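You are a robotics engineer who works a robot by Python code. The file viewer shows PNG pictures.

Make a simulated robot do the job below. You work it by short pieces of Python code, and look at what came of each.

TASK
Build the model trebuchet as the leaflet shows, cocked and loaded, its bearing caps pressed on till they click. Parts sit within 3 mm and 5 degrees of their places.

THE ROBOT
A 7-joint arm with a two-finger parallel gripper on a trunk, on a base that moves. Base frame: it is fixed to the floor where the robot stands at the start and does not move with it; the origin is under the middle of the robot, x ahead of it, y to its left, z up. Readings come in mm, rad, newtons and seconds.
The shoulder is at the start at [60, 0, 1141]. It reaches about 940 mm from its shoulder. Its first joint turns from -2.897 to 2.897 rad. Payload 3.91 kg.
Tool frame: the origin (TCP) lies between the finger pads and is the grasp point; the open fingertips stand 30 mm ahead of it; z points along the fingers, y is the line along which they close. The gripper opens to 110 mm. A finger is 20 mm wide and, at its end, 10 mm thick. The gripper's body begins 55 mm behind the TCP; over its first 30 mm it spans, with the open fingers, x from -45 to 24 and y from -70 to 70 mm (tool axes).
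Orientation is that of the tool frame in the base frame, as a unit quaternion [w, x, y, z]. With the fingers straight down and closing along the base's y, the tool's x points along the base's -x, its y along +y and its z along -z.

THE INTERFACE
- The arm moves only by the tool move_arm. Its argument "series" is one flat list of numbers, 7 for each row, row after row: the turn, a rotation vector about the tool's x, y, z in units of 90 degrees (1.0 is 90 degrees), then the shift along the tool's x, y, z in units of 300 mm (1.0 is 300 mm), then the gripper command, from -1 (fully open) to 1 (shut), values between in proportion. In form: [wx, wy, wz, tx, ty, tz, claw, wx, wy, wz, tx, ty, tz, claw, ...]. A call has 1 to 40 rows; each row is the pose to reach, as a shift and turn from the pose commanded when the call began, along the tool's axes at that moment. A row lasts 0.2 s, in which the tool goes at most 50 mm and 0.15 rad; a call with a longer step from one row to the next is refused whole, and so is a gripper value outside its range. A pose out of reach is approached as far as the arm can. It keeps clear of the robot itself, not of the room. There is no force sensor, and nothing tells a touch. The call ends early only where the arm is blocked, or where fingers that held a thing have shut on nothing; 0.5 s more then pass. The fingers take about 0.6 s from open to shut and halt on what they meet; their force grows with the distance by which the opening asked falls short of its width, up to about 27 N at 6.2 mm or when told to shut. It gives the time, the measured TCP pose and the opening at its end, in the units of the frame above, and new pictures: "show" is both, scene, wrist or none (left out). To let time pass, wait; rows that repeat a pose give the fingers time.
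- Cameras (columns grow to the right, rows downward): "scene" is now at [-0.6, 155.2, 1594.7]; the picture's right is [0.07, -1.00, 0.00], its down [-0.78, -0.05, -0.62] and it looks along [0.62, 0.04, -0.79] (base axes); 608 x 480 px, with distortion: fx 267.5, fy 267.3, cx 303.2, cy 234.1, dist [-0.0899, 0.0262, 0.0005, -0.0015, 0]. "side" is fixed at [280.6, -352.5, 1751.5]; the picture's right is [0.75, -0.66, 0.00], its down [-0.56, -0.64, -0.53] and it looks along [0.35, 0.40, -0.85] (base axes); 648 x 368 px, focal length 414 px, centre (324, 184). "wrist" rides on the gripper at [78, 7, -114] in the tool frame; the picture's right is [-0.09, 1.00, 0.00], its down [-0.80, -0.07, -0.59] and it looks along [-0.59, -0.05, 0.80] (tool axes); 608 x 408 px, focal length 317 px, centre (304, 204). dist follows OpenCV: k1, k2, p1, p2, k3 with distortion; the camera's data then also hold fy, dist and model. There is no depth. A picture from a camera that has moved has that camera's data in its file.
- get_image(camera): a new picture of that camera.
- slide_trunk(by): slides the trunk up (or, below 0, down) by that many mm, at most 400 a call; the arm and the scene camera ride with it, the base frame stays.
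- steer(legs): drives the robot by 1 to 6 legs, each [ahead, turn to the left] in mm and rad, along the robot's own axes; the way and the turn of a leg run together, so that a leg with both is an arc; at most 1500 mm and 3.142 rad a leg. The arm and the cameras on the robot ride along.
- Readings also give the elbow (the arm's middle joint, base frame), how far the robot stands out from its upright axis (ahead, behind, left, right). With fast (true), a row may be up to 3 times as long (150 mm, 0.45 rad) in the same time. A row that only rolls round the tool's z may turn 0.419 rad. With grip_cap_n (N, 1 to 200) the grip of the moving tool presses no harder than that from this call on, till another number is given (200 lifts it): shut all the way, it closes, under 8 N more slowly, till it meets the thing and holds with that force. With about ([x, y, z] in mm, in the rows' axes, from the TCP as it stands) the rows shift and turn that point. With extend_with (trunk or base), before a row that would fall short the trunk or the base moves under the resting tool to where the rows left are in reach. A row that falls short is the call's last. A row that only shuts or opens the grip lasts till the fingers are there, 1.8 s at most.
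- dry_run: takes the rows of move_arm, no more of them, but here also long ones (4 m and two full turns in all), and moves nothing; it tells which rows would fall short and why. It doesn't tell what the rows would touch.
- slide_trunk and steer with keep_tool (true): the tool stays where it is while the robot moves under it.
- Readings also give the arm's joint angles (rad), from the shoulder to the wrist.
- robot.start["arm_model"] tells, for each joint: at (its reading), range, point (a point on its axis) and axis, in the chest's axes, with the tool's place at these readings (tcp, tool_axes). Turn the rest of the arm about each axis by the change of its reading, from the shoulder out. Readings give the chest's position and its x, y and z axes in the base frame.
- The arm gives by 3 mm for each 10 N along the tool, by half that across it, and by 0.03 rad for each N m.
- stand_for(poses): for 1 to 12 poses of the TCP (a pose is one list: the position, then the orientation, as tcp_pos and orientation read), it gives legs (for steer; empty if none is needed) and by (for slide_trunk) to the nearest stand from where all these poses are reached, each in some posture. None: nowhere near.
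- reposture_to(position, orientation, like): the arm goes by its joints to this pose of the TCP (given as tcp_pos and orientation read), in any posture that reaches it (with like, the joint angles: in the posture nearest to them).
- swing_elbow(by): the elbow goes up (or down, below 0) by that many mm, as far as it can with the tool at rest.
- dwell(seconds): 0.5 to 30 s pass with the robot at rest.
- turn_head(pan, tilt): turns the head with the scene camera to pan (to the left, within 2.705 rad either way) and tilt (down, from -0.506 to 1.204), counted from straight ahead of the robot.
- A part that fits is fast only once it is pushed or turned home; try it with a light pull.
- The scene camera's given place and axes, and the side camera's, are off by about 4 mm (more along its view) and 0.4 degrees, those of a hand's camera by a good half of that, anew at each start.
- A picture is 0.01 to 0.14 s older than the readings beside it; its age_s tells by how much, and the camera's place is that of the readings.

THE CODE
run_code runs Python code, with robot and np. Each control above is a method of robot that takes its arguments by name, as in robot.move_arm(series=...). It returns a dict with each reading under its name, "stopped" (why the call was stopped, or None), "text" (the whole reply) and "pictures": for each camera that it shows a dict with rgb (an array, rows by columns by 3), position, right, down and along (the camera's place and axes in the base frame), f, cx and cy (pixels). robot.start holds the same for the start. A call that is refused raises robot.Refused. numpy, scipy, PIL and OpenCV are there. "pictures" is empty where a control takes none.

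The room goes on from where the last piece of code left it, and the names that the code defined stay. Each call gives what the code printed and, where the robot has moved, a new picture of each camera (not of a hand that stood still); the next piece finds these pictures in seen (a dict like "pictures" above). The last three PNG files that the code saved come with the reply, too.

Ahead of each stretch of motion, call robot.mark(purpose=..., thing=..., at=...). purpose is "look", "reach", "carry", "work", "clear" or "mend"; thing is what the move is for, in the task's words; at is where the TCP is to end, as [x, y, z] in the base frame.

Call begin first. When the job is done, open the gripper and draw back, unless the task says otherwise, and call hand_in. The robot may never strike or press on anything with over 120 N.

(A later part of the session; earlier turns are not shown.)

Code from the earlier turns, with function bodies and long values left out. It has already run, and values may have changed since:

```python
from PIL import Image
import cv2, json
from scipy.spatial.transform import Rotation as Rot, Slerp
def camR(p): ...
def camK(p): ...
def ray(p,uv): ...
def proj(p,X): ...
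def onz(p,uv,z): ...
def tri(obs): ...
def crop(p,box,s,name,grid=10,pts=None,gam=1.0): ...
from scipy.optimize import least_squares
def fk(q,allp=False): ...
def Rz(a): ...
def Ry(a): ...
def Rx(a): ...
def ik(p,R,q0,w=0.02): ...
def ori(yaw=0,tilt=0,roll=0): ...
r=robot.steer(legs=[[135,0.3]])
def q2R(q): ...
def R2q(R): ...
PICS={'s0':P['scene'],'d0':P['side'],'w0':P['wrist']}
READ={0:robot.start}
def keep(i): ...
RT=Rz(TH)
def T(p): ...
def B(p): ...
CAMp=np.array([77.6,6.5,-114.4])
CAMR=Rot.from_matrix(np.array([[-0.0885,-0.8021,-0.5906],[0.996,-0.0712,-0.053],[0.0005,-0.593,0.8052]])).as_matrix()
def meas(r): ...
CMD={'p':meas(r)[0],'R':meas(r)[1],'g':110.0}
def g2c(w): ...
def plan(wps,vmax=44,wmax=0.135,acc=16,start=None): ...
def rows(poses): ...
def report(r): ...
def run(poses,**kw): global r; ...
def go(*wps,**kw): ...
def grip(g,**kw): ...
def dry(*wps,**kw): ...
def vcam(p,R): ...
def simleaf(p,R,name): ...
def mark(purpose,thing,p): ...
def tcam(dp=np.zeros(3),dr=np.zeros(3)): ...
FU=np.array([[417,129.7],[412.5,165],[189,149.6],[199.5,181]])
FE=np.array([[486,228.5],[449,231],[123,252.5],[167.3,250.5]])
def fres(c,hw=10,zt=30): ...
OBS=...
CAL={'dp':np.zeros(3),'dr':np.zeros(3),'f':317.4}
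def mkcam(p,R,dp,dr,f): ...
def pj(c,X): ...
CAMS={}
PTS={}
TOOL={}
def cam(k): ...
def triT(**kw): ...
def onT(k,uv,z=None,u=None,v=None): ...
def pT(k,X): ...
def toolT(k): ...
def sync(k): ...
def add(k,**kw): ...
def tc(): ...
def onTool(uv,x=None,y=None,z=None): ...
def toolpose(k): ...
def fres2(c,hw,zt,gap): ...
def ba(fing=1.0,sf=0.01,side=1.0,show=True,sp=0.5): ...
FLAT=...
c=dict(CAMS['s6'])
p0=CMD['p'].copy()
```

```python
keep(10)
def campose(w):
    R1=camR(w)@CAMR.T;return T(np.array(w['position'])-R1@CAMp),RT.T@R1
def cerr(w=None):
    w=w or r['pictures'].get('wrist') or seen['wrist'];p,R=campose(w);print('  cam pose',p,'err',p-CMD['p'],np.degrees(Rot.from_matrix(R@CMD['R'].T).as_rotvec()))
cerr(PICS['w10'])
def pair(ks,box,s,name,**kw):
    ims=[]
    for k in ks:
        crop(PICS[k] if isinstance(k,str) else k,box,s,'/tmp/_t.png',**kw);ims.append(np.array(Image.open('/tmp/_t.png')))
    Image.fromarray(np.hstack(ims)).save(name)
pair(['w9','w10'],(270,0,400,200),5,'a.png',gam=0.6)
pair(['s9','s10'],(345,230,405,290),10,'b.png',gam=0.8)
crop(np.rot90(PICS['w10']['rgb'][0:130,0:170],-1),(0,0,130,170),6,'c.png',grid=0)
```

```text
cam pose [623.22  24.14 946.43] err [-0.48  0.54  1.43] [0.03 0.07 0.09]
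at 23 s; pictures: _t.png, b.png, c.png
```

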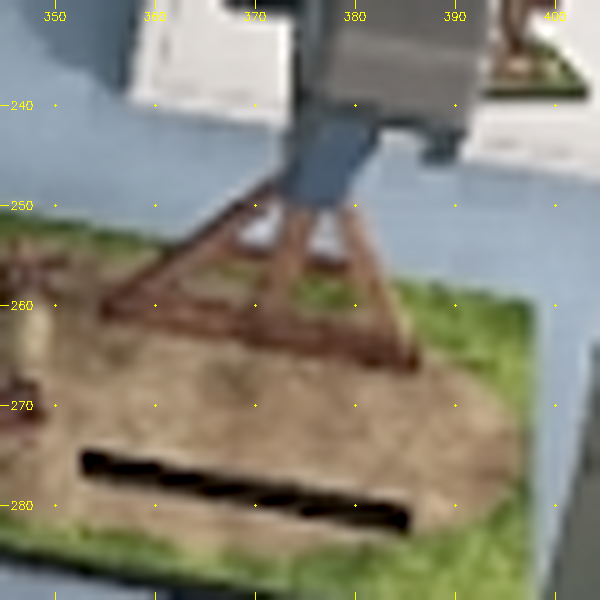

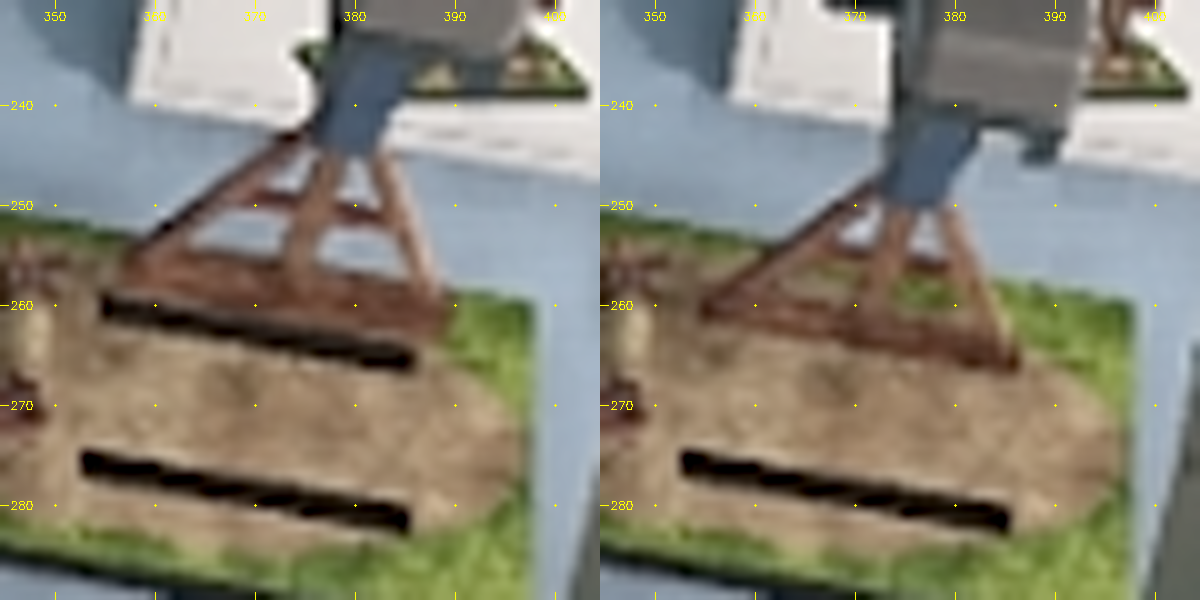

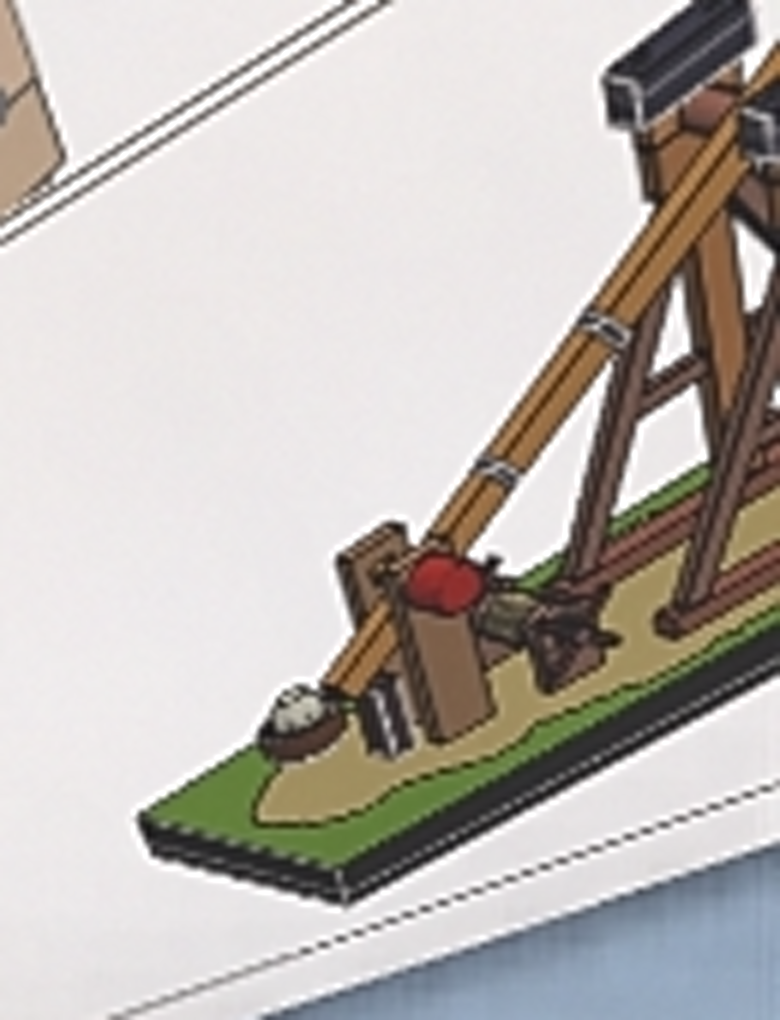

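View /workdir/runs/start0/a.png

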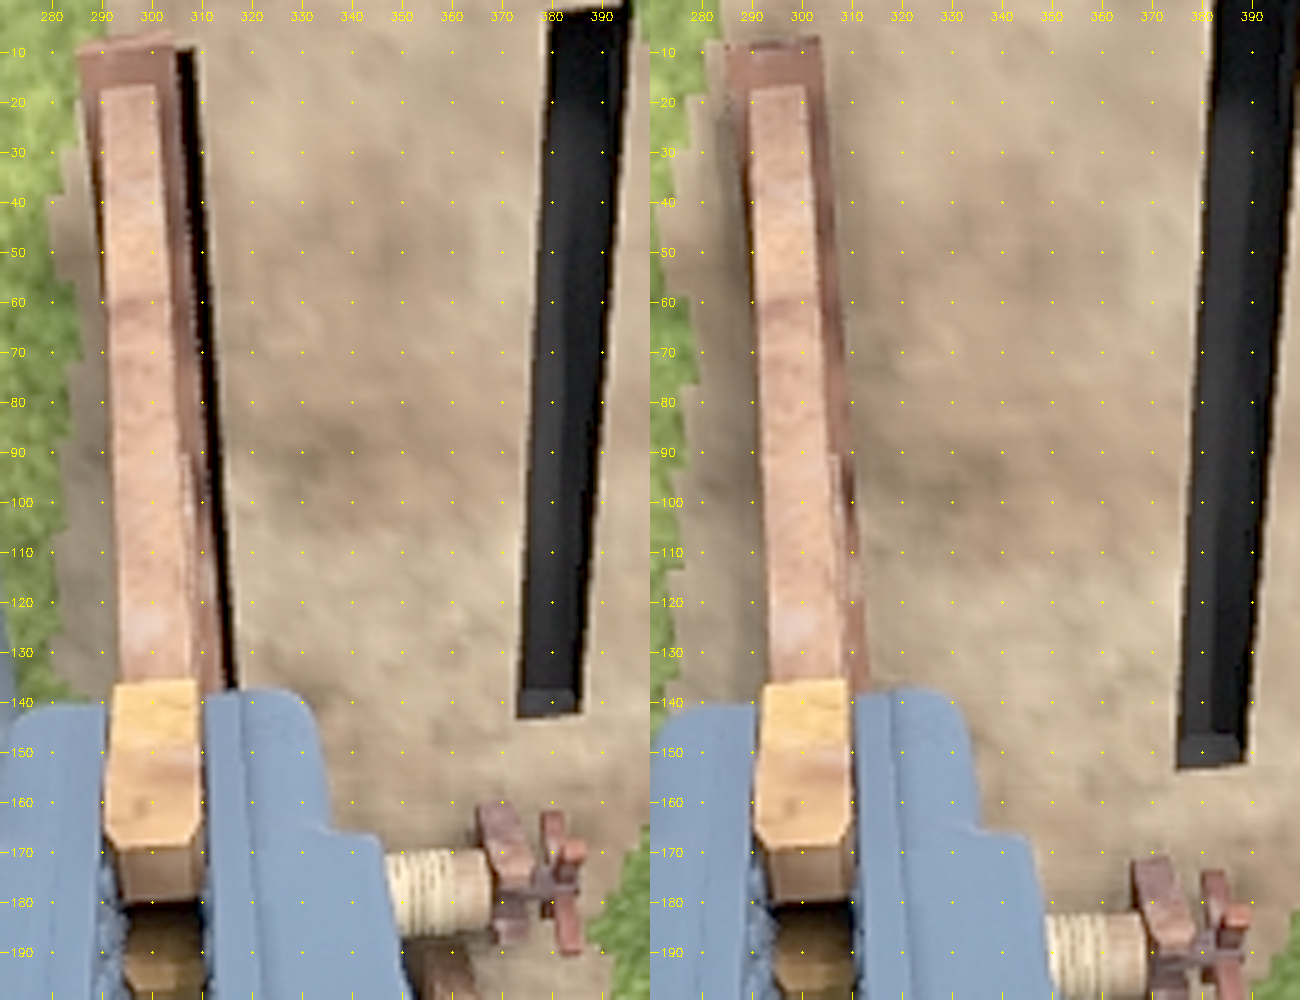

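```python
import io
def pair(ks,box,s,name,**kw):
    ims=[]
    for k in ks:
        crop(PICS[k] if isinstance(k,str) else k,box,s,'/tmp/_t.bmp',**kw);ims.append(np.array(Image.open('/tmp/_t.bmp')))
    Image.fromarray(np.hstack(ims)).save(name)
mark('work','the far side frame',CMD['p']+[0,0,-10])
go(dict(p=CMD['p']+[0,0,-10],v=5),show='wrist');cerr()
pair(['w10',r['pictures']['wrist']],(270,0,400,220),5,'a.png',gam=0.6)
```

```text
t 23.4 stop None | p [624.56  23.5  944.3 ] err [ 0.86 -0.1   9.3 ] rot err deg [-0.17 -0.15  0.09] | w 7.4 q [ 0.07  0.57 -0.04  2.09  0.04  0.48 -1.56] chest z 1140.7
  cam pose [623.94  23.77 943.92] err [0.24 0.17 8.92] [-0.13 -0.07 -0.01]
at 23 s; pictures: scene, wrist, side, a.png
```

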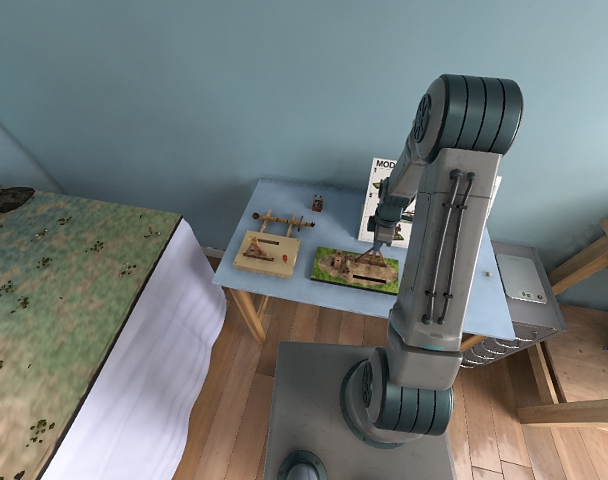

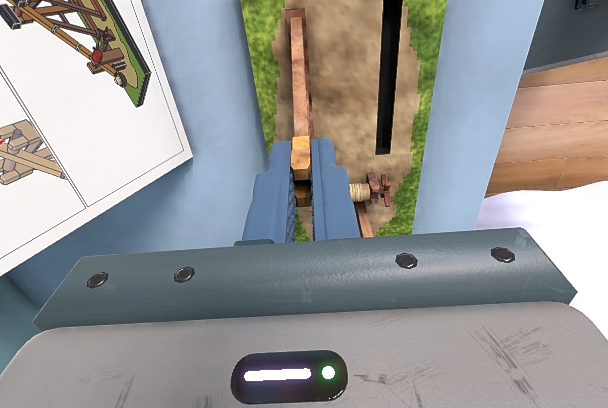

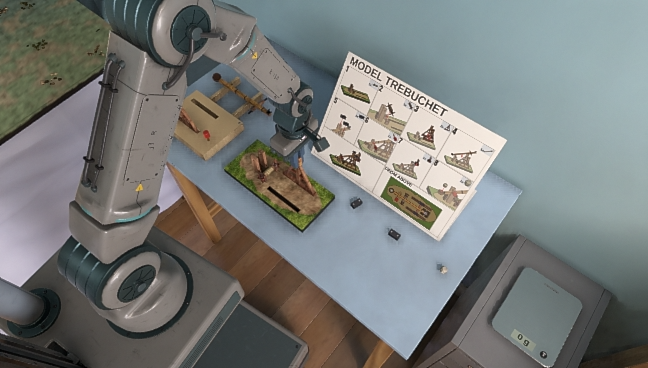

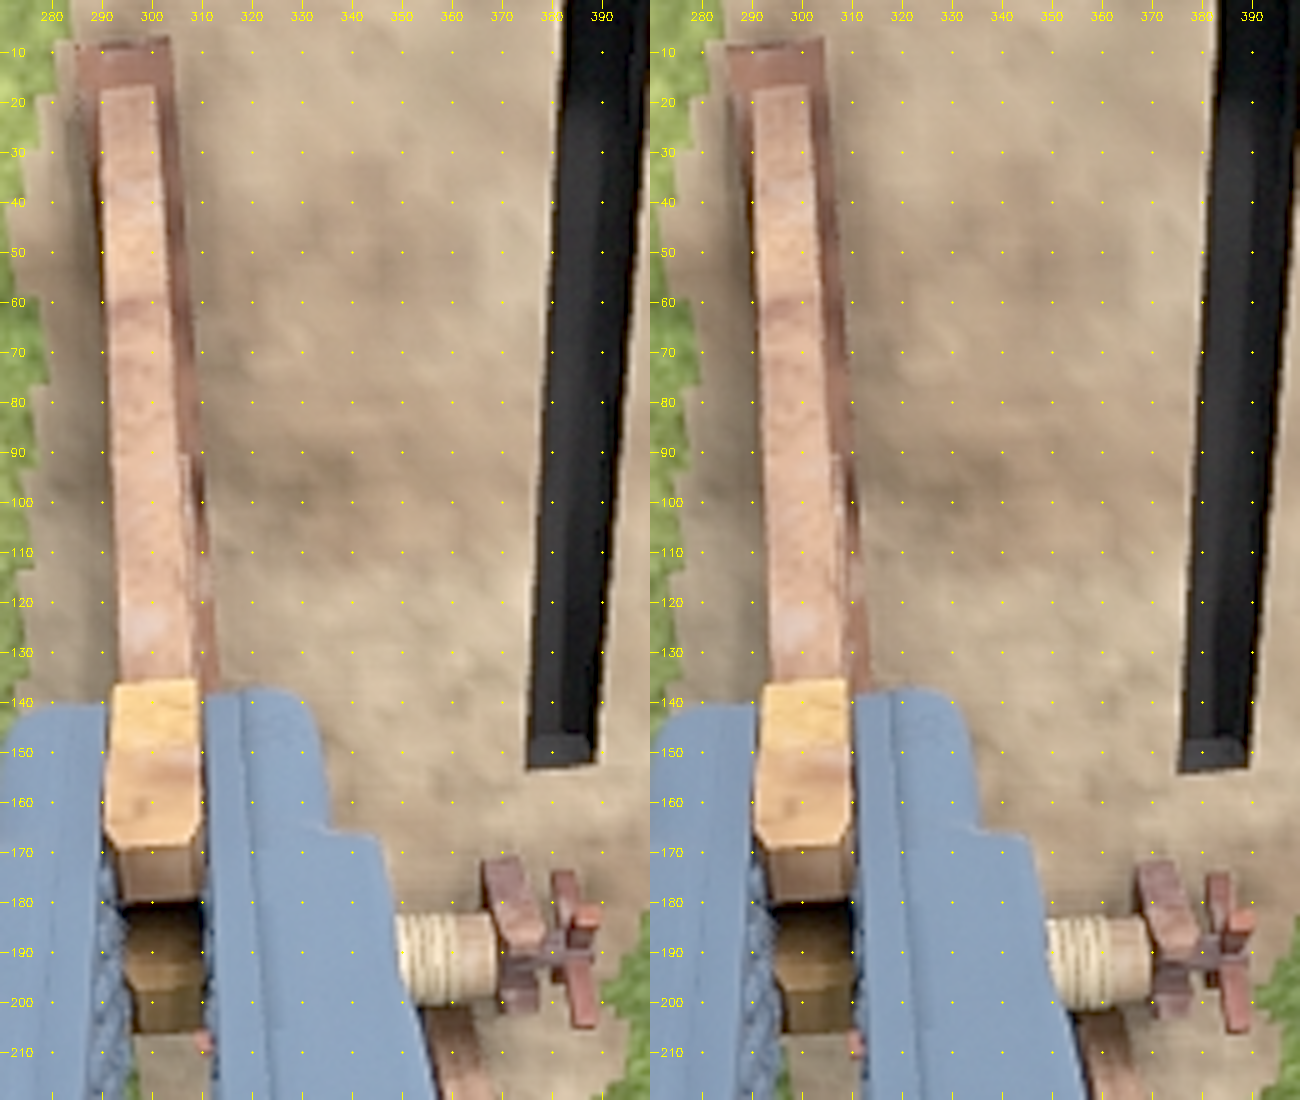

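```python
keep(11)
def dshift(k0,w1,mask_boxes,z):
    """true hand shift (table axes) between picture k0 and picture w1, from the texture on the plane z"""
    g0=cv2.cvtColor(PICS[k0]['rgb'].astype(np.uint8),cv2.COLOR_RGB2GRAY);g1=cv2.cvtColor(w1['rgb'].astype(np.uint8),cv2.COLOR_RGB2GRAY)
    m=np.zeros_like(g0)
    for x0,y0,x1,y1 in mask_boxes: m[y0:y1,x0:x1]=255
    g1=np.clip(g1*(g0[m>0].mean()/g1[m>0].mean()),0,255).astype(np.uint8)
    a=cv2.goodFeaturesToTrack(g0,150,0.01,4,mask=m);b,st,_=cv2.calcOpticalFlowPyrLK(g0,g1,a,None,winSize=(11,11),maxLevel=2)
    a=a[st[:,0]==1,0];b=b[st[:,0]==1,0];c=cam(k0);X=np.array([onz(c,uv,z) for uv in a])
    def f(x):
        d=dict(c);d['position']=c['position']+B(x);return (pj(d,X)-b).ravel()
    s=least_squares(f,np.zeros(3),loss='soft_l1',f_scale=0.2);return s.x,len(a),np.median(np.abs(s.fun))
go(dict(p=(CMD['p'][0],CMD['p'][1],946.8),v=8),show='wrist');cerr()
BX=[(345,0,415,160),(315,0,345,130),(255,0,280,130)]
print(dshift('w11',PICS['w10'],BX,821),dshift('w11',r['pictures']['wrist'],BX,821))
```

```text
t 24.3 stop None | p [625.2   23.71 947.5 ] err [1.5  0.11 0.7 ] rot err deg [-0.1  -0.24  0.09] | w 7.4 q [ 0.07  0.55 -0.04  2.1   0.04  0.48 -1.56] chest z 1140.1
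  cam pose [623.51  24.88 947.89] err [-0.19  1.28  1.09] [-0.02 -0.13  0.12]
(array([-0.4 ,  0.01,  1.03]), 150, np.float64(0.04941455941049355)) (array([-0.26, -0.01,  2.9 ]), 150, np.float64(0.09511809373188385))
at 24 s; pictures: scene, wrist, side
```

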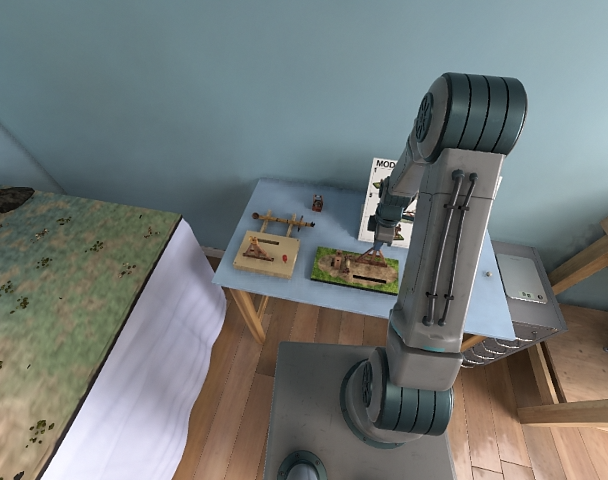

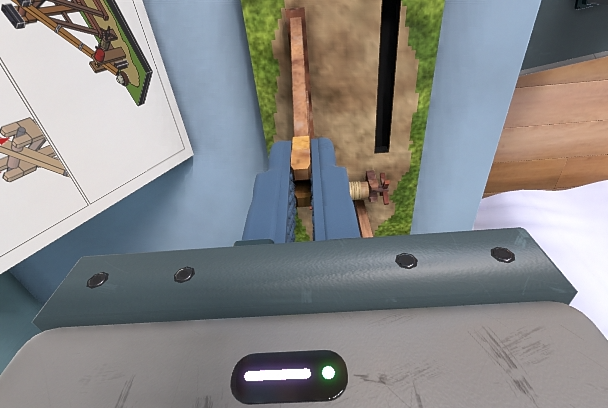

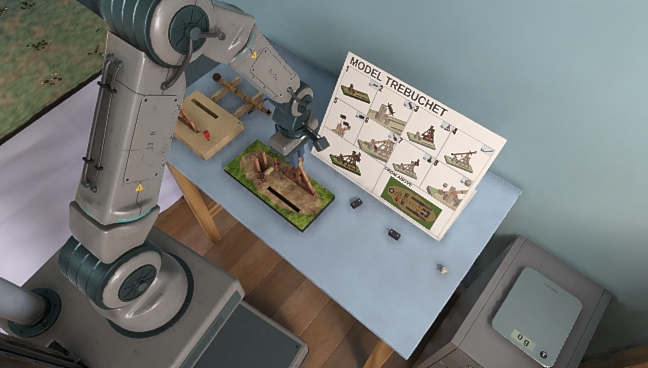

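```python
keep(12)
print(onT('w11',(382,153.9),821),onT('w11',(382,146.3),v=onT('w11',(382,153.9),821)[1]))
crop(PICS['w11'],(365,120,405,165),20,'a.png',grid=5,gam=0.45)
im=PICS['w2']['rgb'][::-1,::-1]
pair([im],(320,200,425,290),10,'b.png',gam=0.8)
pair([im],(185,305,315,405),10,'c.png',gam=1)
```

```text
[563.14  76.33 821.  ] [560.48  76.33 807.42]
at 24 s; pictures: a.png, b.png, c.png
```

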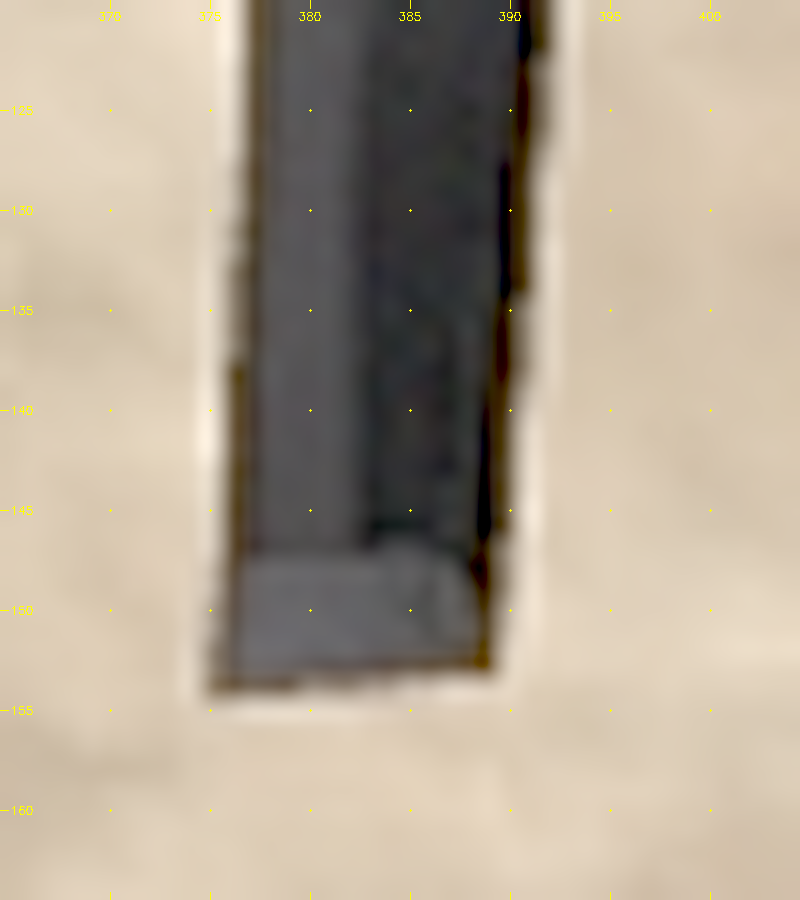

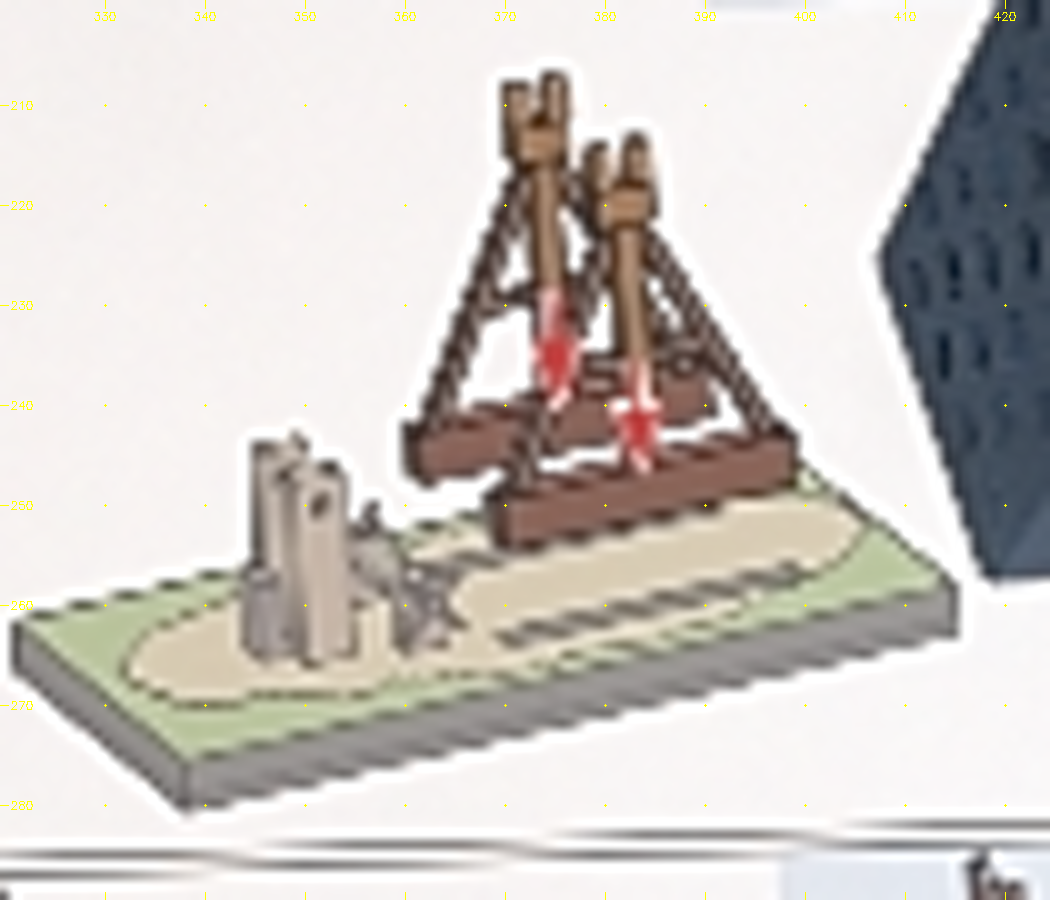

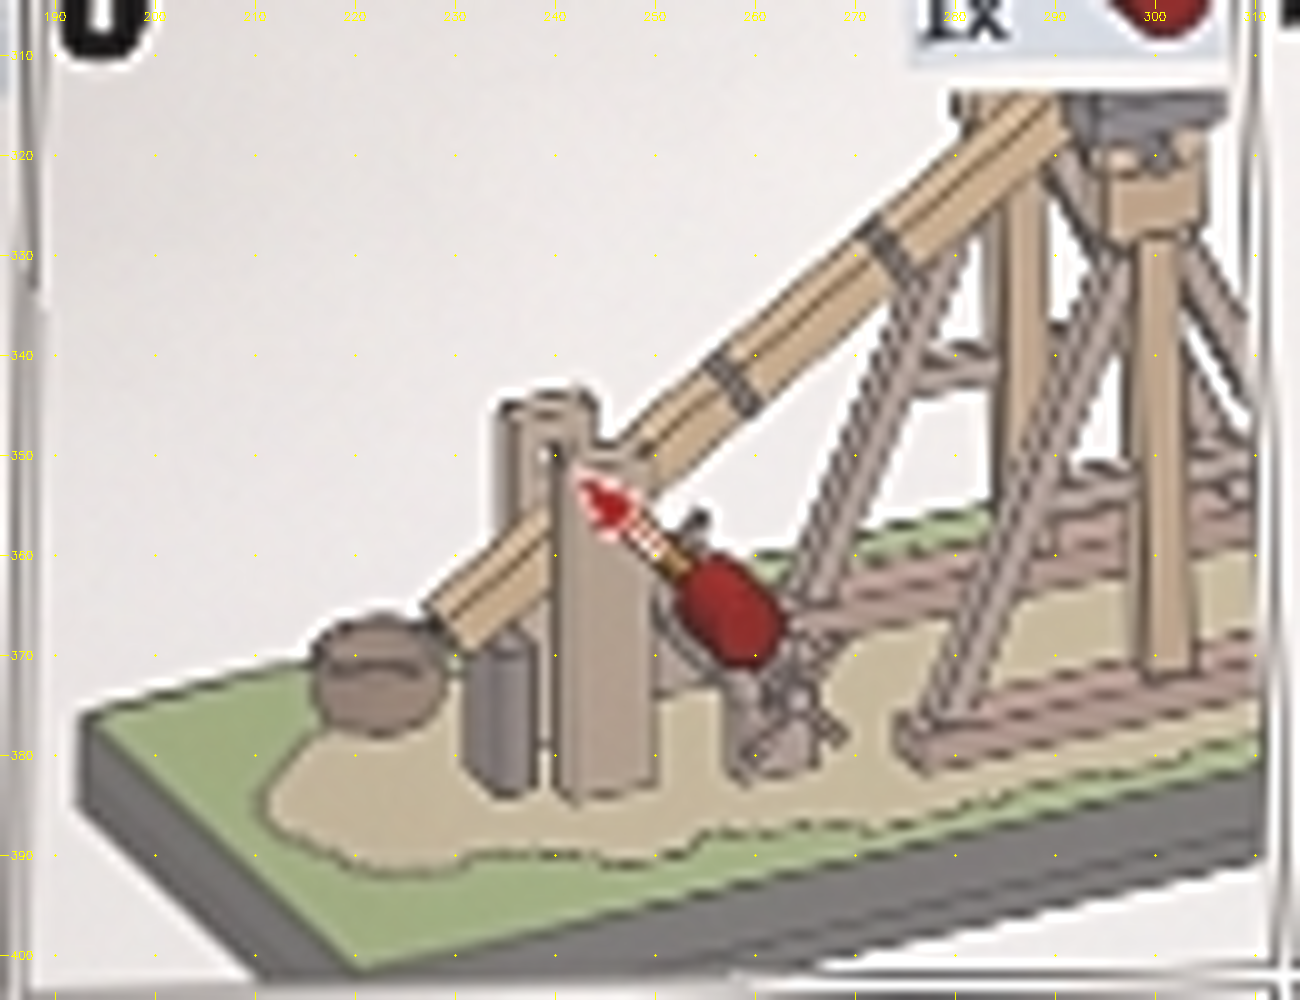

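```python
go(dict(p=(CMD['p'][0],CMD['p'][1],942.8),v=6))
mark('clear','the far side frame',CMD['p']+[0,0,50])
grip(28)
mark('reach','the near side frame',(565.4,405,942))
p0=CMD['p'].copy()
go(dict(p=p0+[0,0,30],v=25),dict(p=(p0[0],p0[1],1012),r=(30,60)),dict(p=(566.4,405.3,1012),R=ori(90),r=(60,30)),dict(p=(566.4,405.3,975),v=25),dict(p=(566.4,405.3,942),v=20))
```

```text
t 24.9 stop None | p [624.15  23.46 943.6 ] err [ 0.45 -0.14  0.8 ] rot err deg [-0.1  -0.24  0.09] | w 7.4 q [ 0.07  0.56 -0.04  2.1   0.04  0.48 -1.56] chest z 1140.3
t 25.5 stop None | p [624.15  23.46 943.5 ] err [ 0.45 -0.14  0.7 ] rot err deg [-0.17 -0.15  0.09] | w 27.6 q [ 0.07  0.56 -0.04  2.1   0.04  0.48 -1.56] chest z 1140.2
t 29.0 stop None | p [566.5  406.61 942.4 ] err [0.1  1.31 0.4 ] rot err deg [-0.17 -0.15 -0.11] | w 27.6 q [-0.67  0.76  0.01  1.68 -0.02  0.71 -0.73] chest z 1141.2
at 29 s; pictures: scene, wrist, side
```

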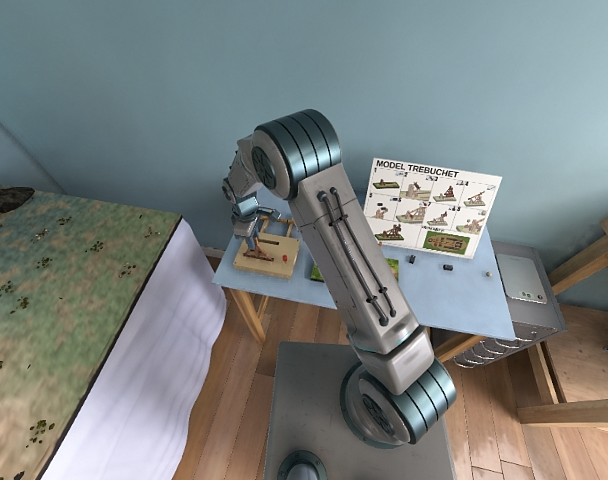

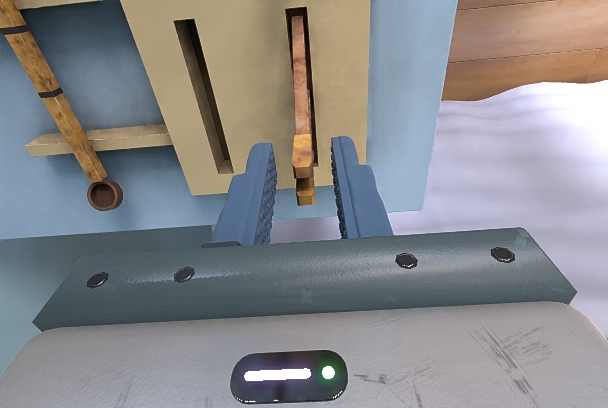

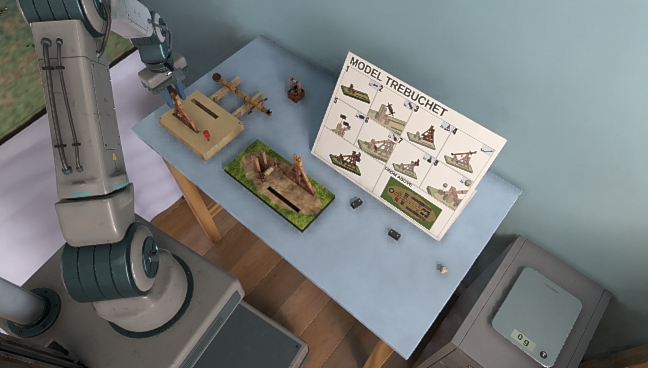

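```python
keep(13)
grip(0)
mark('carry','the near side frame',(562.5,23,944))
go(dict(p=(566.4,405.3,975),v=20),dict(p=(566.4,405.3,1042),r=(25,45)),dict(p=(561.9,23.4,1040),R=ori(89.8),r=(50,35)),dict(p=(561.9,23.4,966),v=25))
```

```text
t 29.5 stop None | p [566.42 406.73 942.3 ] err [0.02 1.43 0.3 ] rot err deg [-0.17 -0.15 -0.11] | w 7.7 q [-0.67  0.76  0.01  1.68 -0.02  0.71 -0.73] chest z 1141.2
t 33.1 stop None | p [563.13  24.01 966.4 ] err [1.23 0.61 0.4 ] rot err deg [-0.22  0.26  0.09] | w 7.7 q [ 0.03  0.42 -0.08  2.29  0.07  0.44 -1.59] chest z 1140.7
at 33 s; pictures: scene, wrist, side
```

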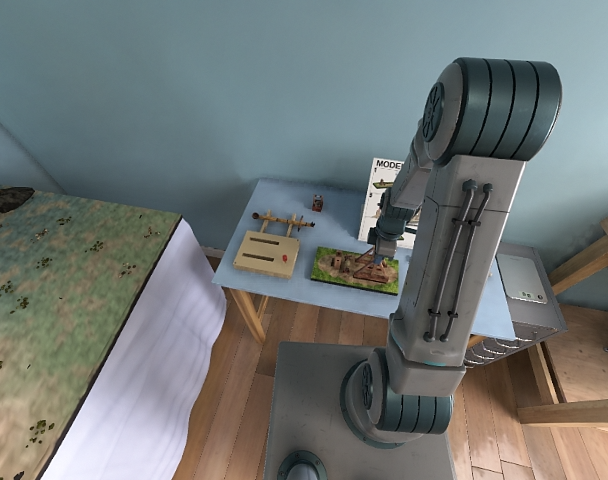

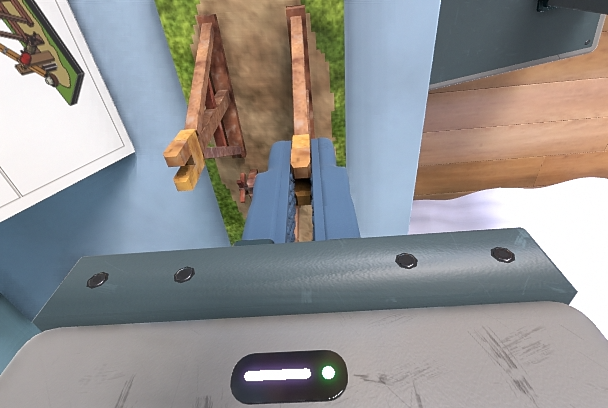

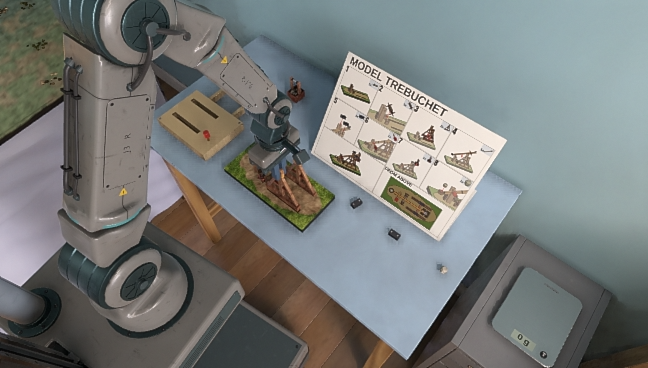

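```python
keep(14);cerr(PICS['w14'])
ZB=821.06
def gray(k): return cv2.cvtColor(PICS[k]['rgb'].astype(np.uint8),cv2.COLOR_RGB2GRAY).astype(np.float32)
def ortho(k,z=ZB,s=2,col=False):
    U,V=np.meshgrid(np.arange(528,660,1/s),np.arange(-76,210,1/s),indexing='ij')
    uv=pj(cam(k),B(np.c_[U.ravel(),V.ravel(),np.full(U.size,z)])).reshape(U.shape+(2,)).astype(np.float32)
    return cv2.remap(PICS[k]['rgb'].astype(np.uint8) if col else gray(k),uv[...,0],uv[...,1],cv2.INTER_CUBIC,borderValue=0)
def localize(k,refs=('w5','w9','w3'),s=2,thr=0.8):
    CAMS.pop(k,None);TOOL.pop(k,None)
    A=ortho(k);X=[];UV=[];h=14;m=8
    for ref in refs:
        Rf=ortho(ref)
        for i in range(h+m,A.shape[0]-h-m,10):
            for j in range(h+m,A.shape[1]-h-m,10):
                t=Rf[i-h:i+h+1,j-h:j+h+1];w=A[i-h-m:i+h+m+1,j-h-m:j+h+m+1]
                if t.min()<=0 or w.min()<=0 or t.std()<3: continue
                hp=lambda a:cv2.GaussianBlur(a,(0,0),0.8)-cv2.GaussianBlur(a,(0,0),5)
                c=cv2.matchTemplate(hp(w),hp(t),cv2.TM_CCOEFF_NORMED);_,mx,_,(b,a)=cv2.minMaxLoc(c)
                if mx<thr or a in(0,2*m) or b in(0,2*m): continue
                da=(c[a-1,b]-c[a+1,b])/(2*(c[a-1,b]-2*mx+c[a+1,b]));db=(c[a,b-1]-c[a,b+1])/(2*(c[a,b-1]-2*mx+c[a,b+1]))
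                if min(2*mx-c[a-1,b]-c[a+1,b],2*mx-c[a,b-1]-c[a,b+1])<0.03: continue
                X.append(B([528+i/s,-76+j/s,ZB]));UV.append(pj(cam(k),B([528+(i+a-m+da)/s,-76+(j+b-m+db)/s,ZB]))[0])
    X=np.array(X);UV=np.array(UV);p,R=toolpose(k)
    if len(X)<6: print('too few',len(X));return toolT(k)
    def mk(x): return p+x[:3],Rot.from_rotvec(x[3:]).as_matrix()@R
    def f(x): return np.r_[((pj(mkcam(*mk(x),CAL['dp'],CAL['dr'],CAL['f']),X)-UV)/0.8).ravel(),x[:3]/0.7,x[3:]/0.0015]
    so=least_squares(f,np.zeros(6),loss='soft_l1',x_scale='jac');TOOL[k]=mk(so.x);CAMS[k]=mkcam(*TOOL[k],CAL['dp'],CAL['dr'],CAL['f'])
    print('loc',k,len(X),'pts; shift',T(so.x[:3]),np.degrees(T(so.x[3:])),'med res px',(np.median(np.abs(so.fun[:-6]))*0.8).round(2),'->',toolT(k)[0])
    return toolT(k)
for k in ('w10','w11','w14'):
    p,R=localize(k);print('foot',p+R@np.array([2.2,0,134]),np.degrees(Rot.from_matrix(R@ori(90).T).as_rotvec()))
pair(['w9','w14'],(275,0,330,210),6,'a.png',gam=0.6)
crop(PICS['w14'],(150,0,270,210),6,'b.png',gam=0.7)
```

```text
cam pose [563.14  24.01 967.  ] err [1.24 0.61 1.  ] [-0.05  0.32  0.09]
loc w10 521 pts; shift [ 0.75 -2.1  -0.8 ] [0.05 0.02 0.01] med res px 0.18 -> [624.21  21.8  945.49]
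foot [624.05  19.75 811.49] [ 0.07  0.07 -0.1 ]
loc w11 519 pts; shift [ 0.2  -1.66  0.45] [0.09 0.04 0.07] med res px 0.17 -> [624.27  22.06 944.45]
foot [624.4   19.73 810.45] [-0.05 -0.06 -0.11]
loc w14 285 pts; shift [-0.44 -1.86 -0.8 ] [-0.01  0.02  0.  ] med res px 0.24 -> [562.7   22.15 966.08]
foot [561.94  19.69 832.09] [-0.11  0.32 -0.11]
at 33 s; pictures: a.png, b.png
```

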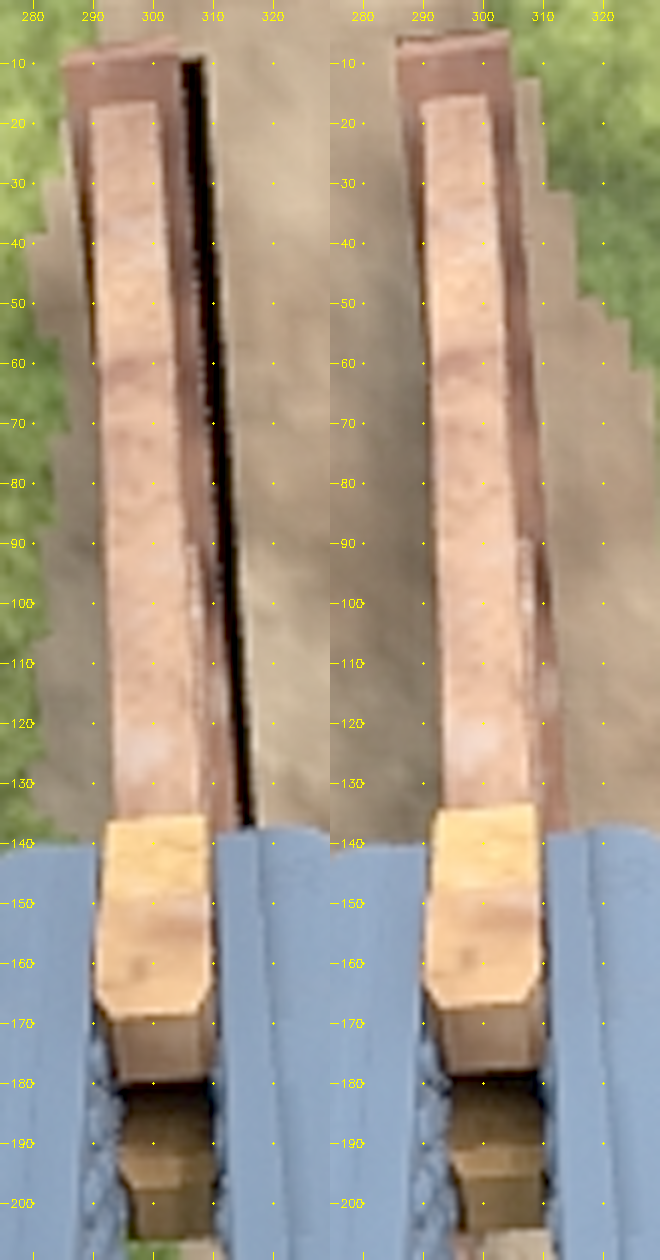

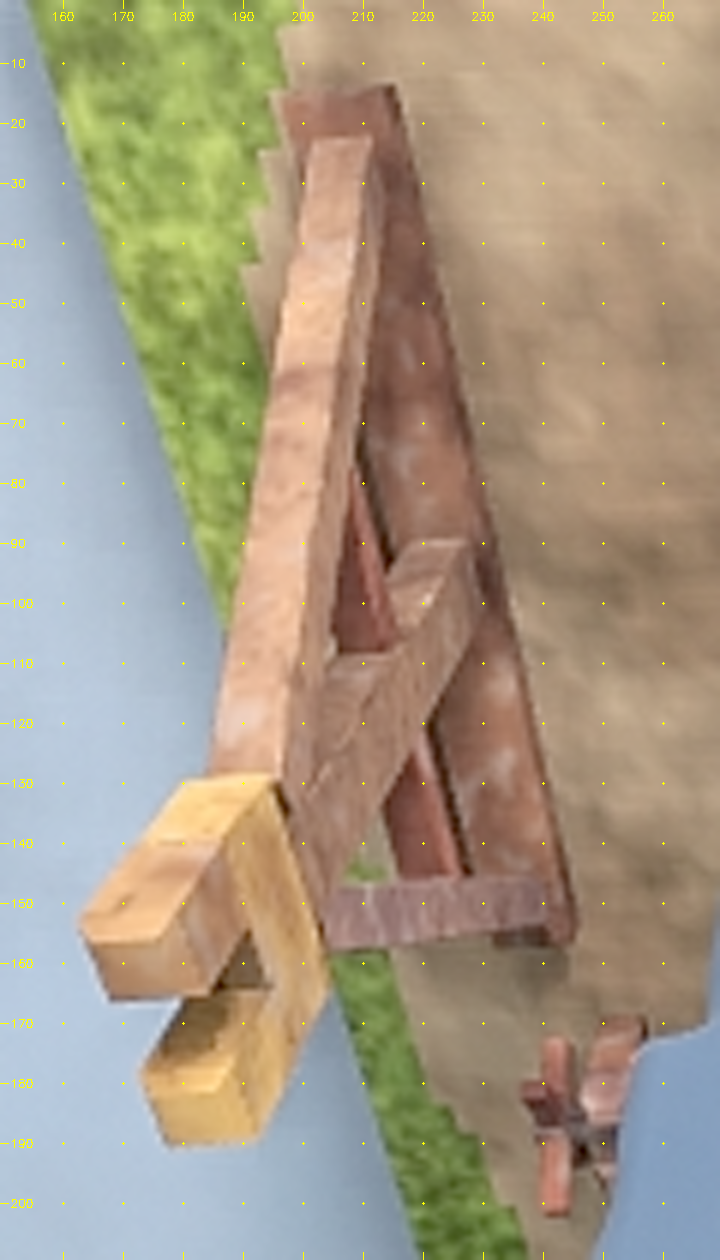

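```python
p0=CMD['p'].copy()
go(dict(p=p0+[0.6,1.0,-7],r=3,v=9),dict(p=(p0[0]+0.6,p0[1]+1.0,941.5),v=7),show='wrist');cerr()
PICS['w15']=r['pictures']['wrist'];READ[15]=r;localize('w15')
pair(['w14','w15'],(275,0,330,210),6,'a.png',gam=0.6)
```

```text
t 34.1 stop None | p [562.63  25.4  944.8 ] err [0.13 1.   3.3 ] rot err deg [-0.24  0.1  -0.07] | w 7.7 q [ 0.01  0.48 -0.1   2.29  0.11  0.37 -1.62] chest z 1141.7
  cam pose [562.71  23.77 944.49] err [ 0.21 -0.63  2.99] [-0.14  0.08  0.01]
loc w15 286 pts; shift [ 0.17 -1.38  0.49] [-0.    0.    0.06] med res px 0.27 -> [562.86  22.72 945.04]
at 34 s; pictures: scene, wrist, side, a.png
```

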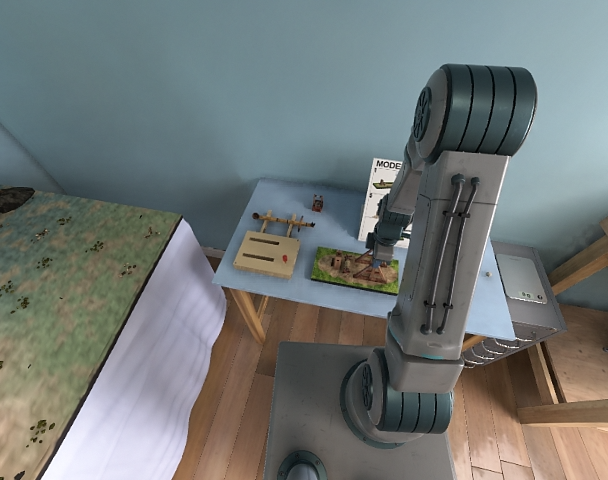

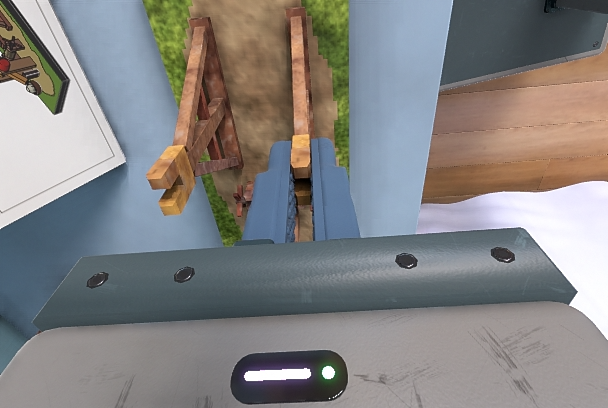

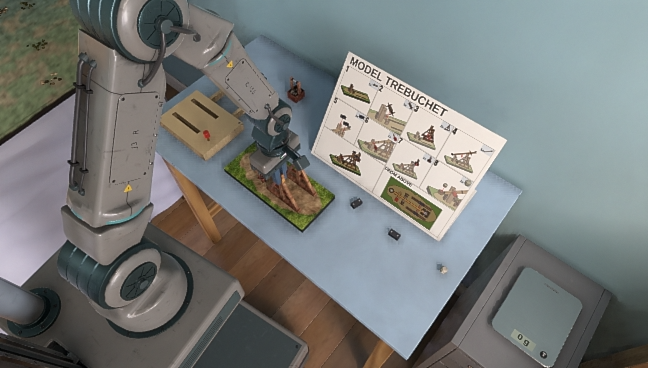

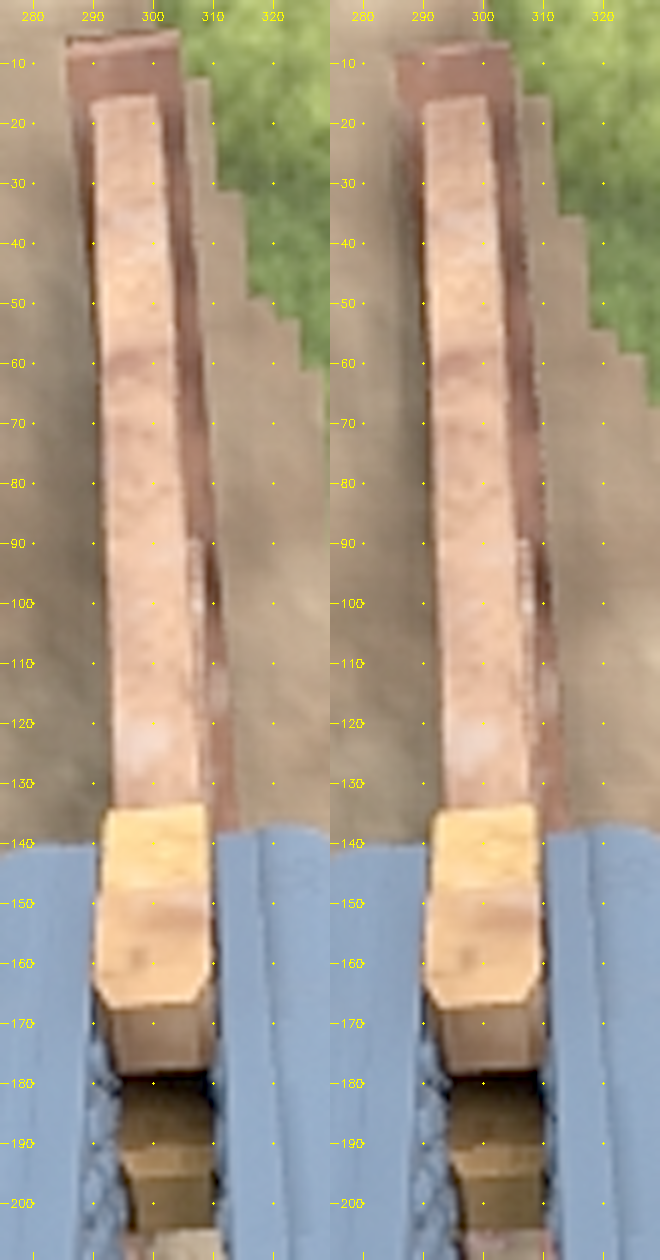

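```python
keep(15)
crop(PICS['w15'],(135,130,215,225),12,'a.png',grid=5,gam=0.8)
crop(PICS['w13'],(0,0,250,220),5,'b.png',gam=0.7)
pair(['s15'],(245,185,330,240),14,'c.png',grid=5,gam=0.8)
print(triT(w5=(573.7,245.8),w1=(524.5,184.7),s6=(298.1,231),d1=(247.8,113.3)))
print(triT(s6=(302,215),d1=(266.7,97.7)))
print('stop block',onT('w6',(405.5,120.5),ZB),triT(w6=(421.5,145.5),w5=(408.5,125)))
```

```text
(array([703.73, 291.83, 830.39]), [[0.2, 0.6], [-0.0, -0.1], [-0.1, 0.1], [0.1, 0.0]])
(array([784.68, 293.78, 829.01]), [[0.0, 0.1], [0.0, -0.2]])
stop block [586.46 152.86 821.06] (array([588.09, 153.54, 845.84]), [[-0.3, 0.2], [0.3, -0.1]])
at 34 s; pictures: a.png, b.png, c.png
```

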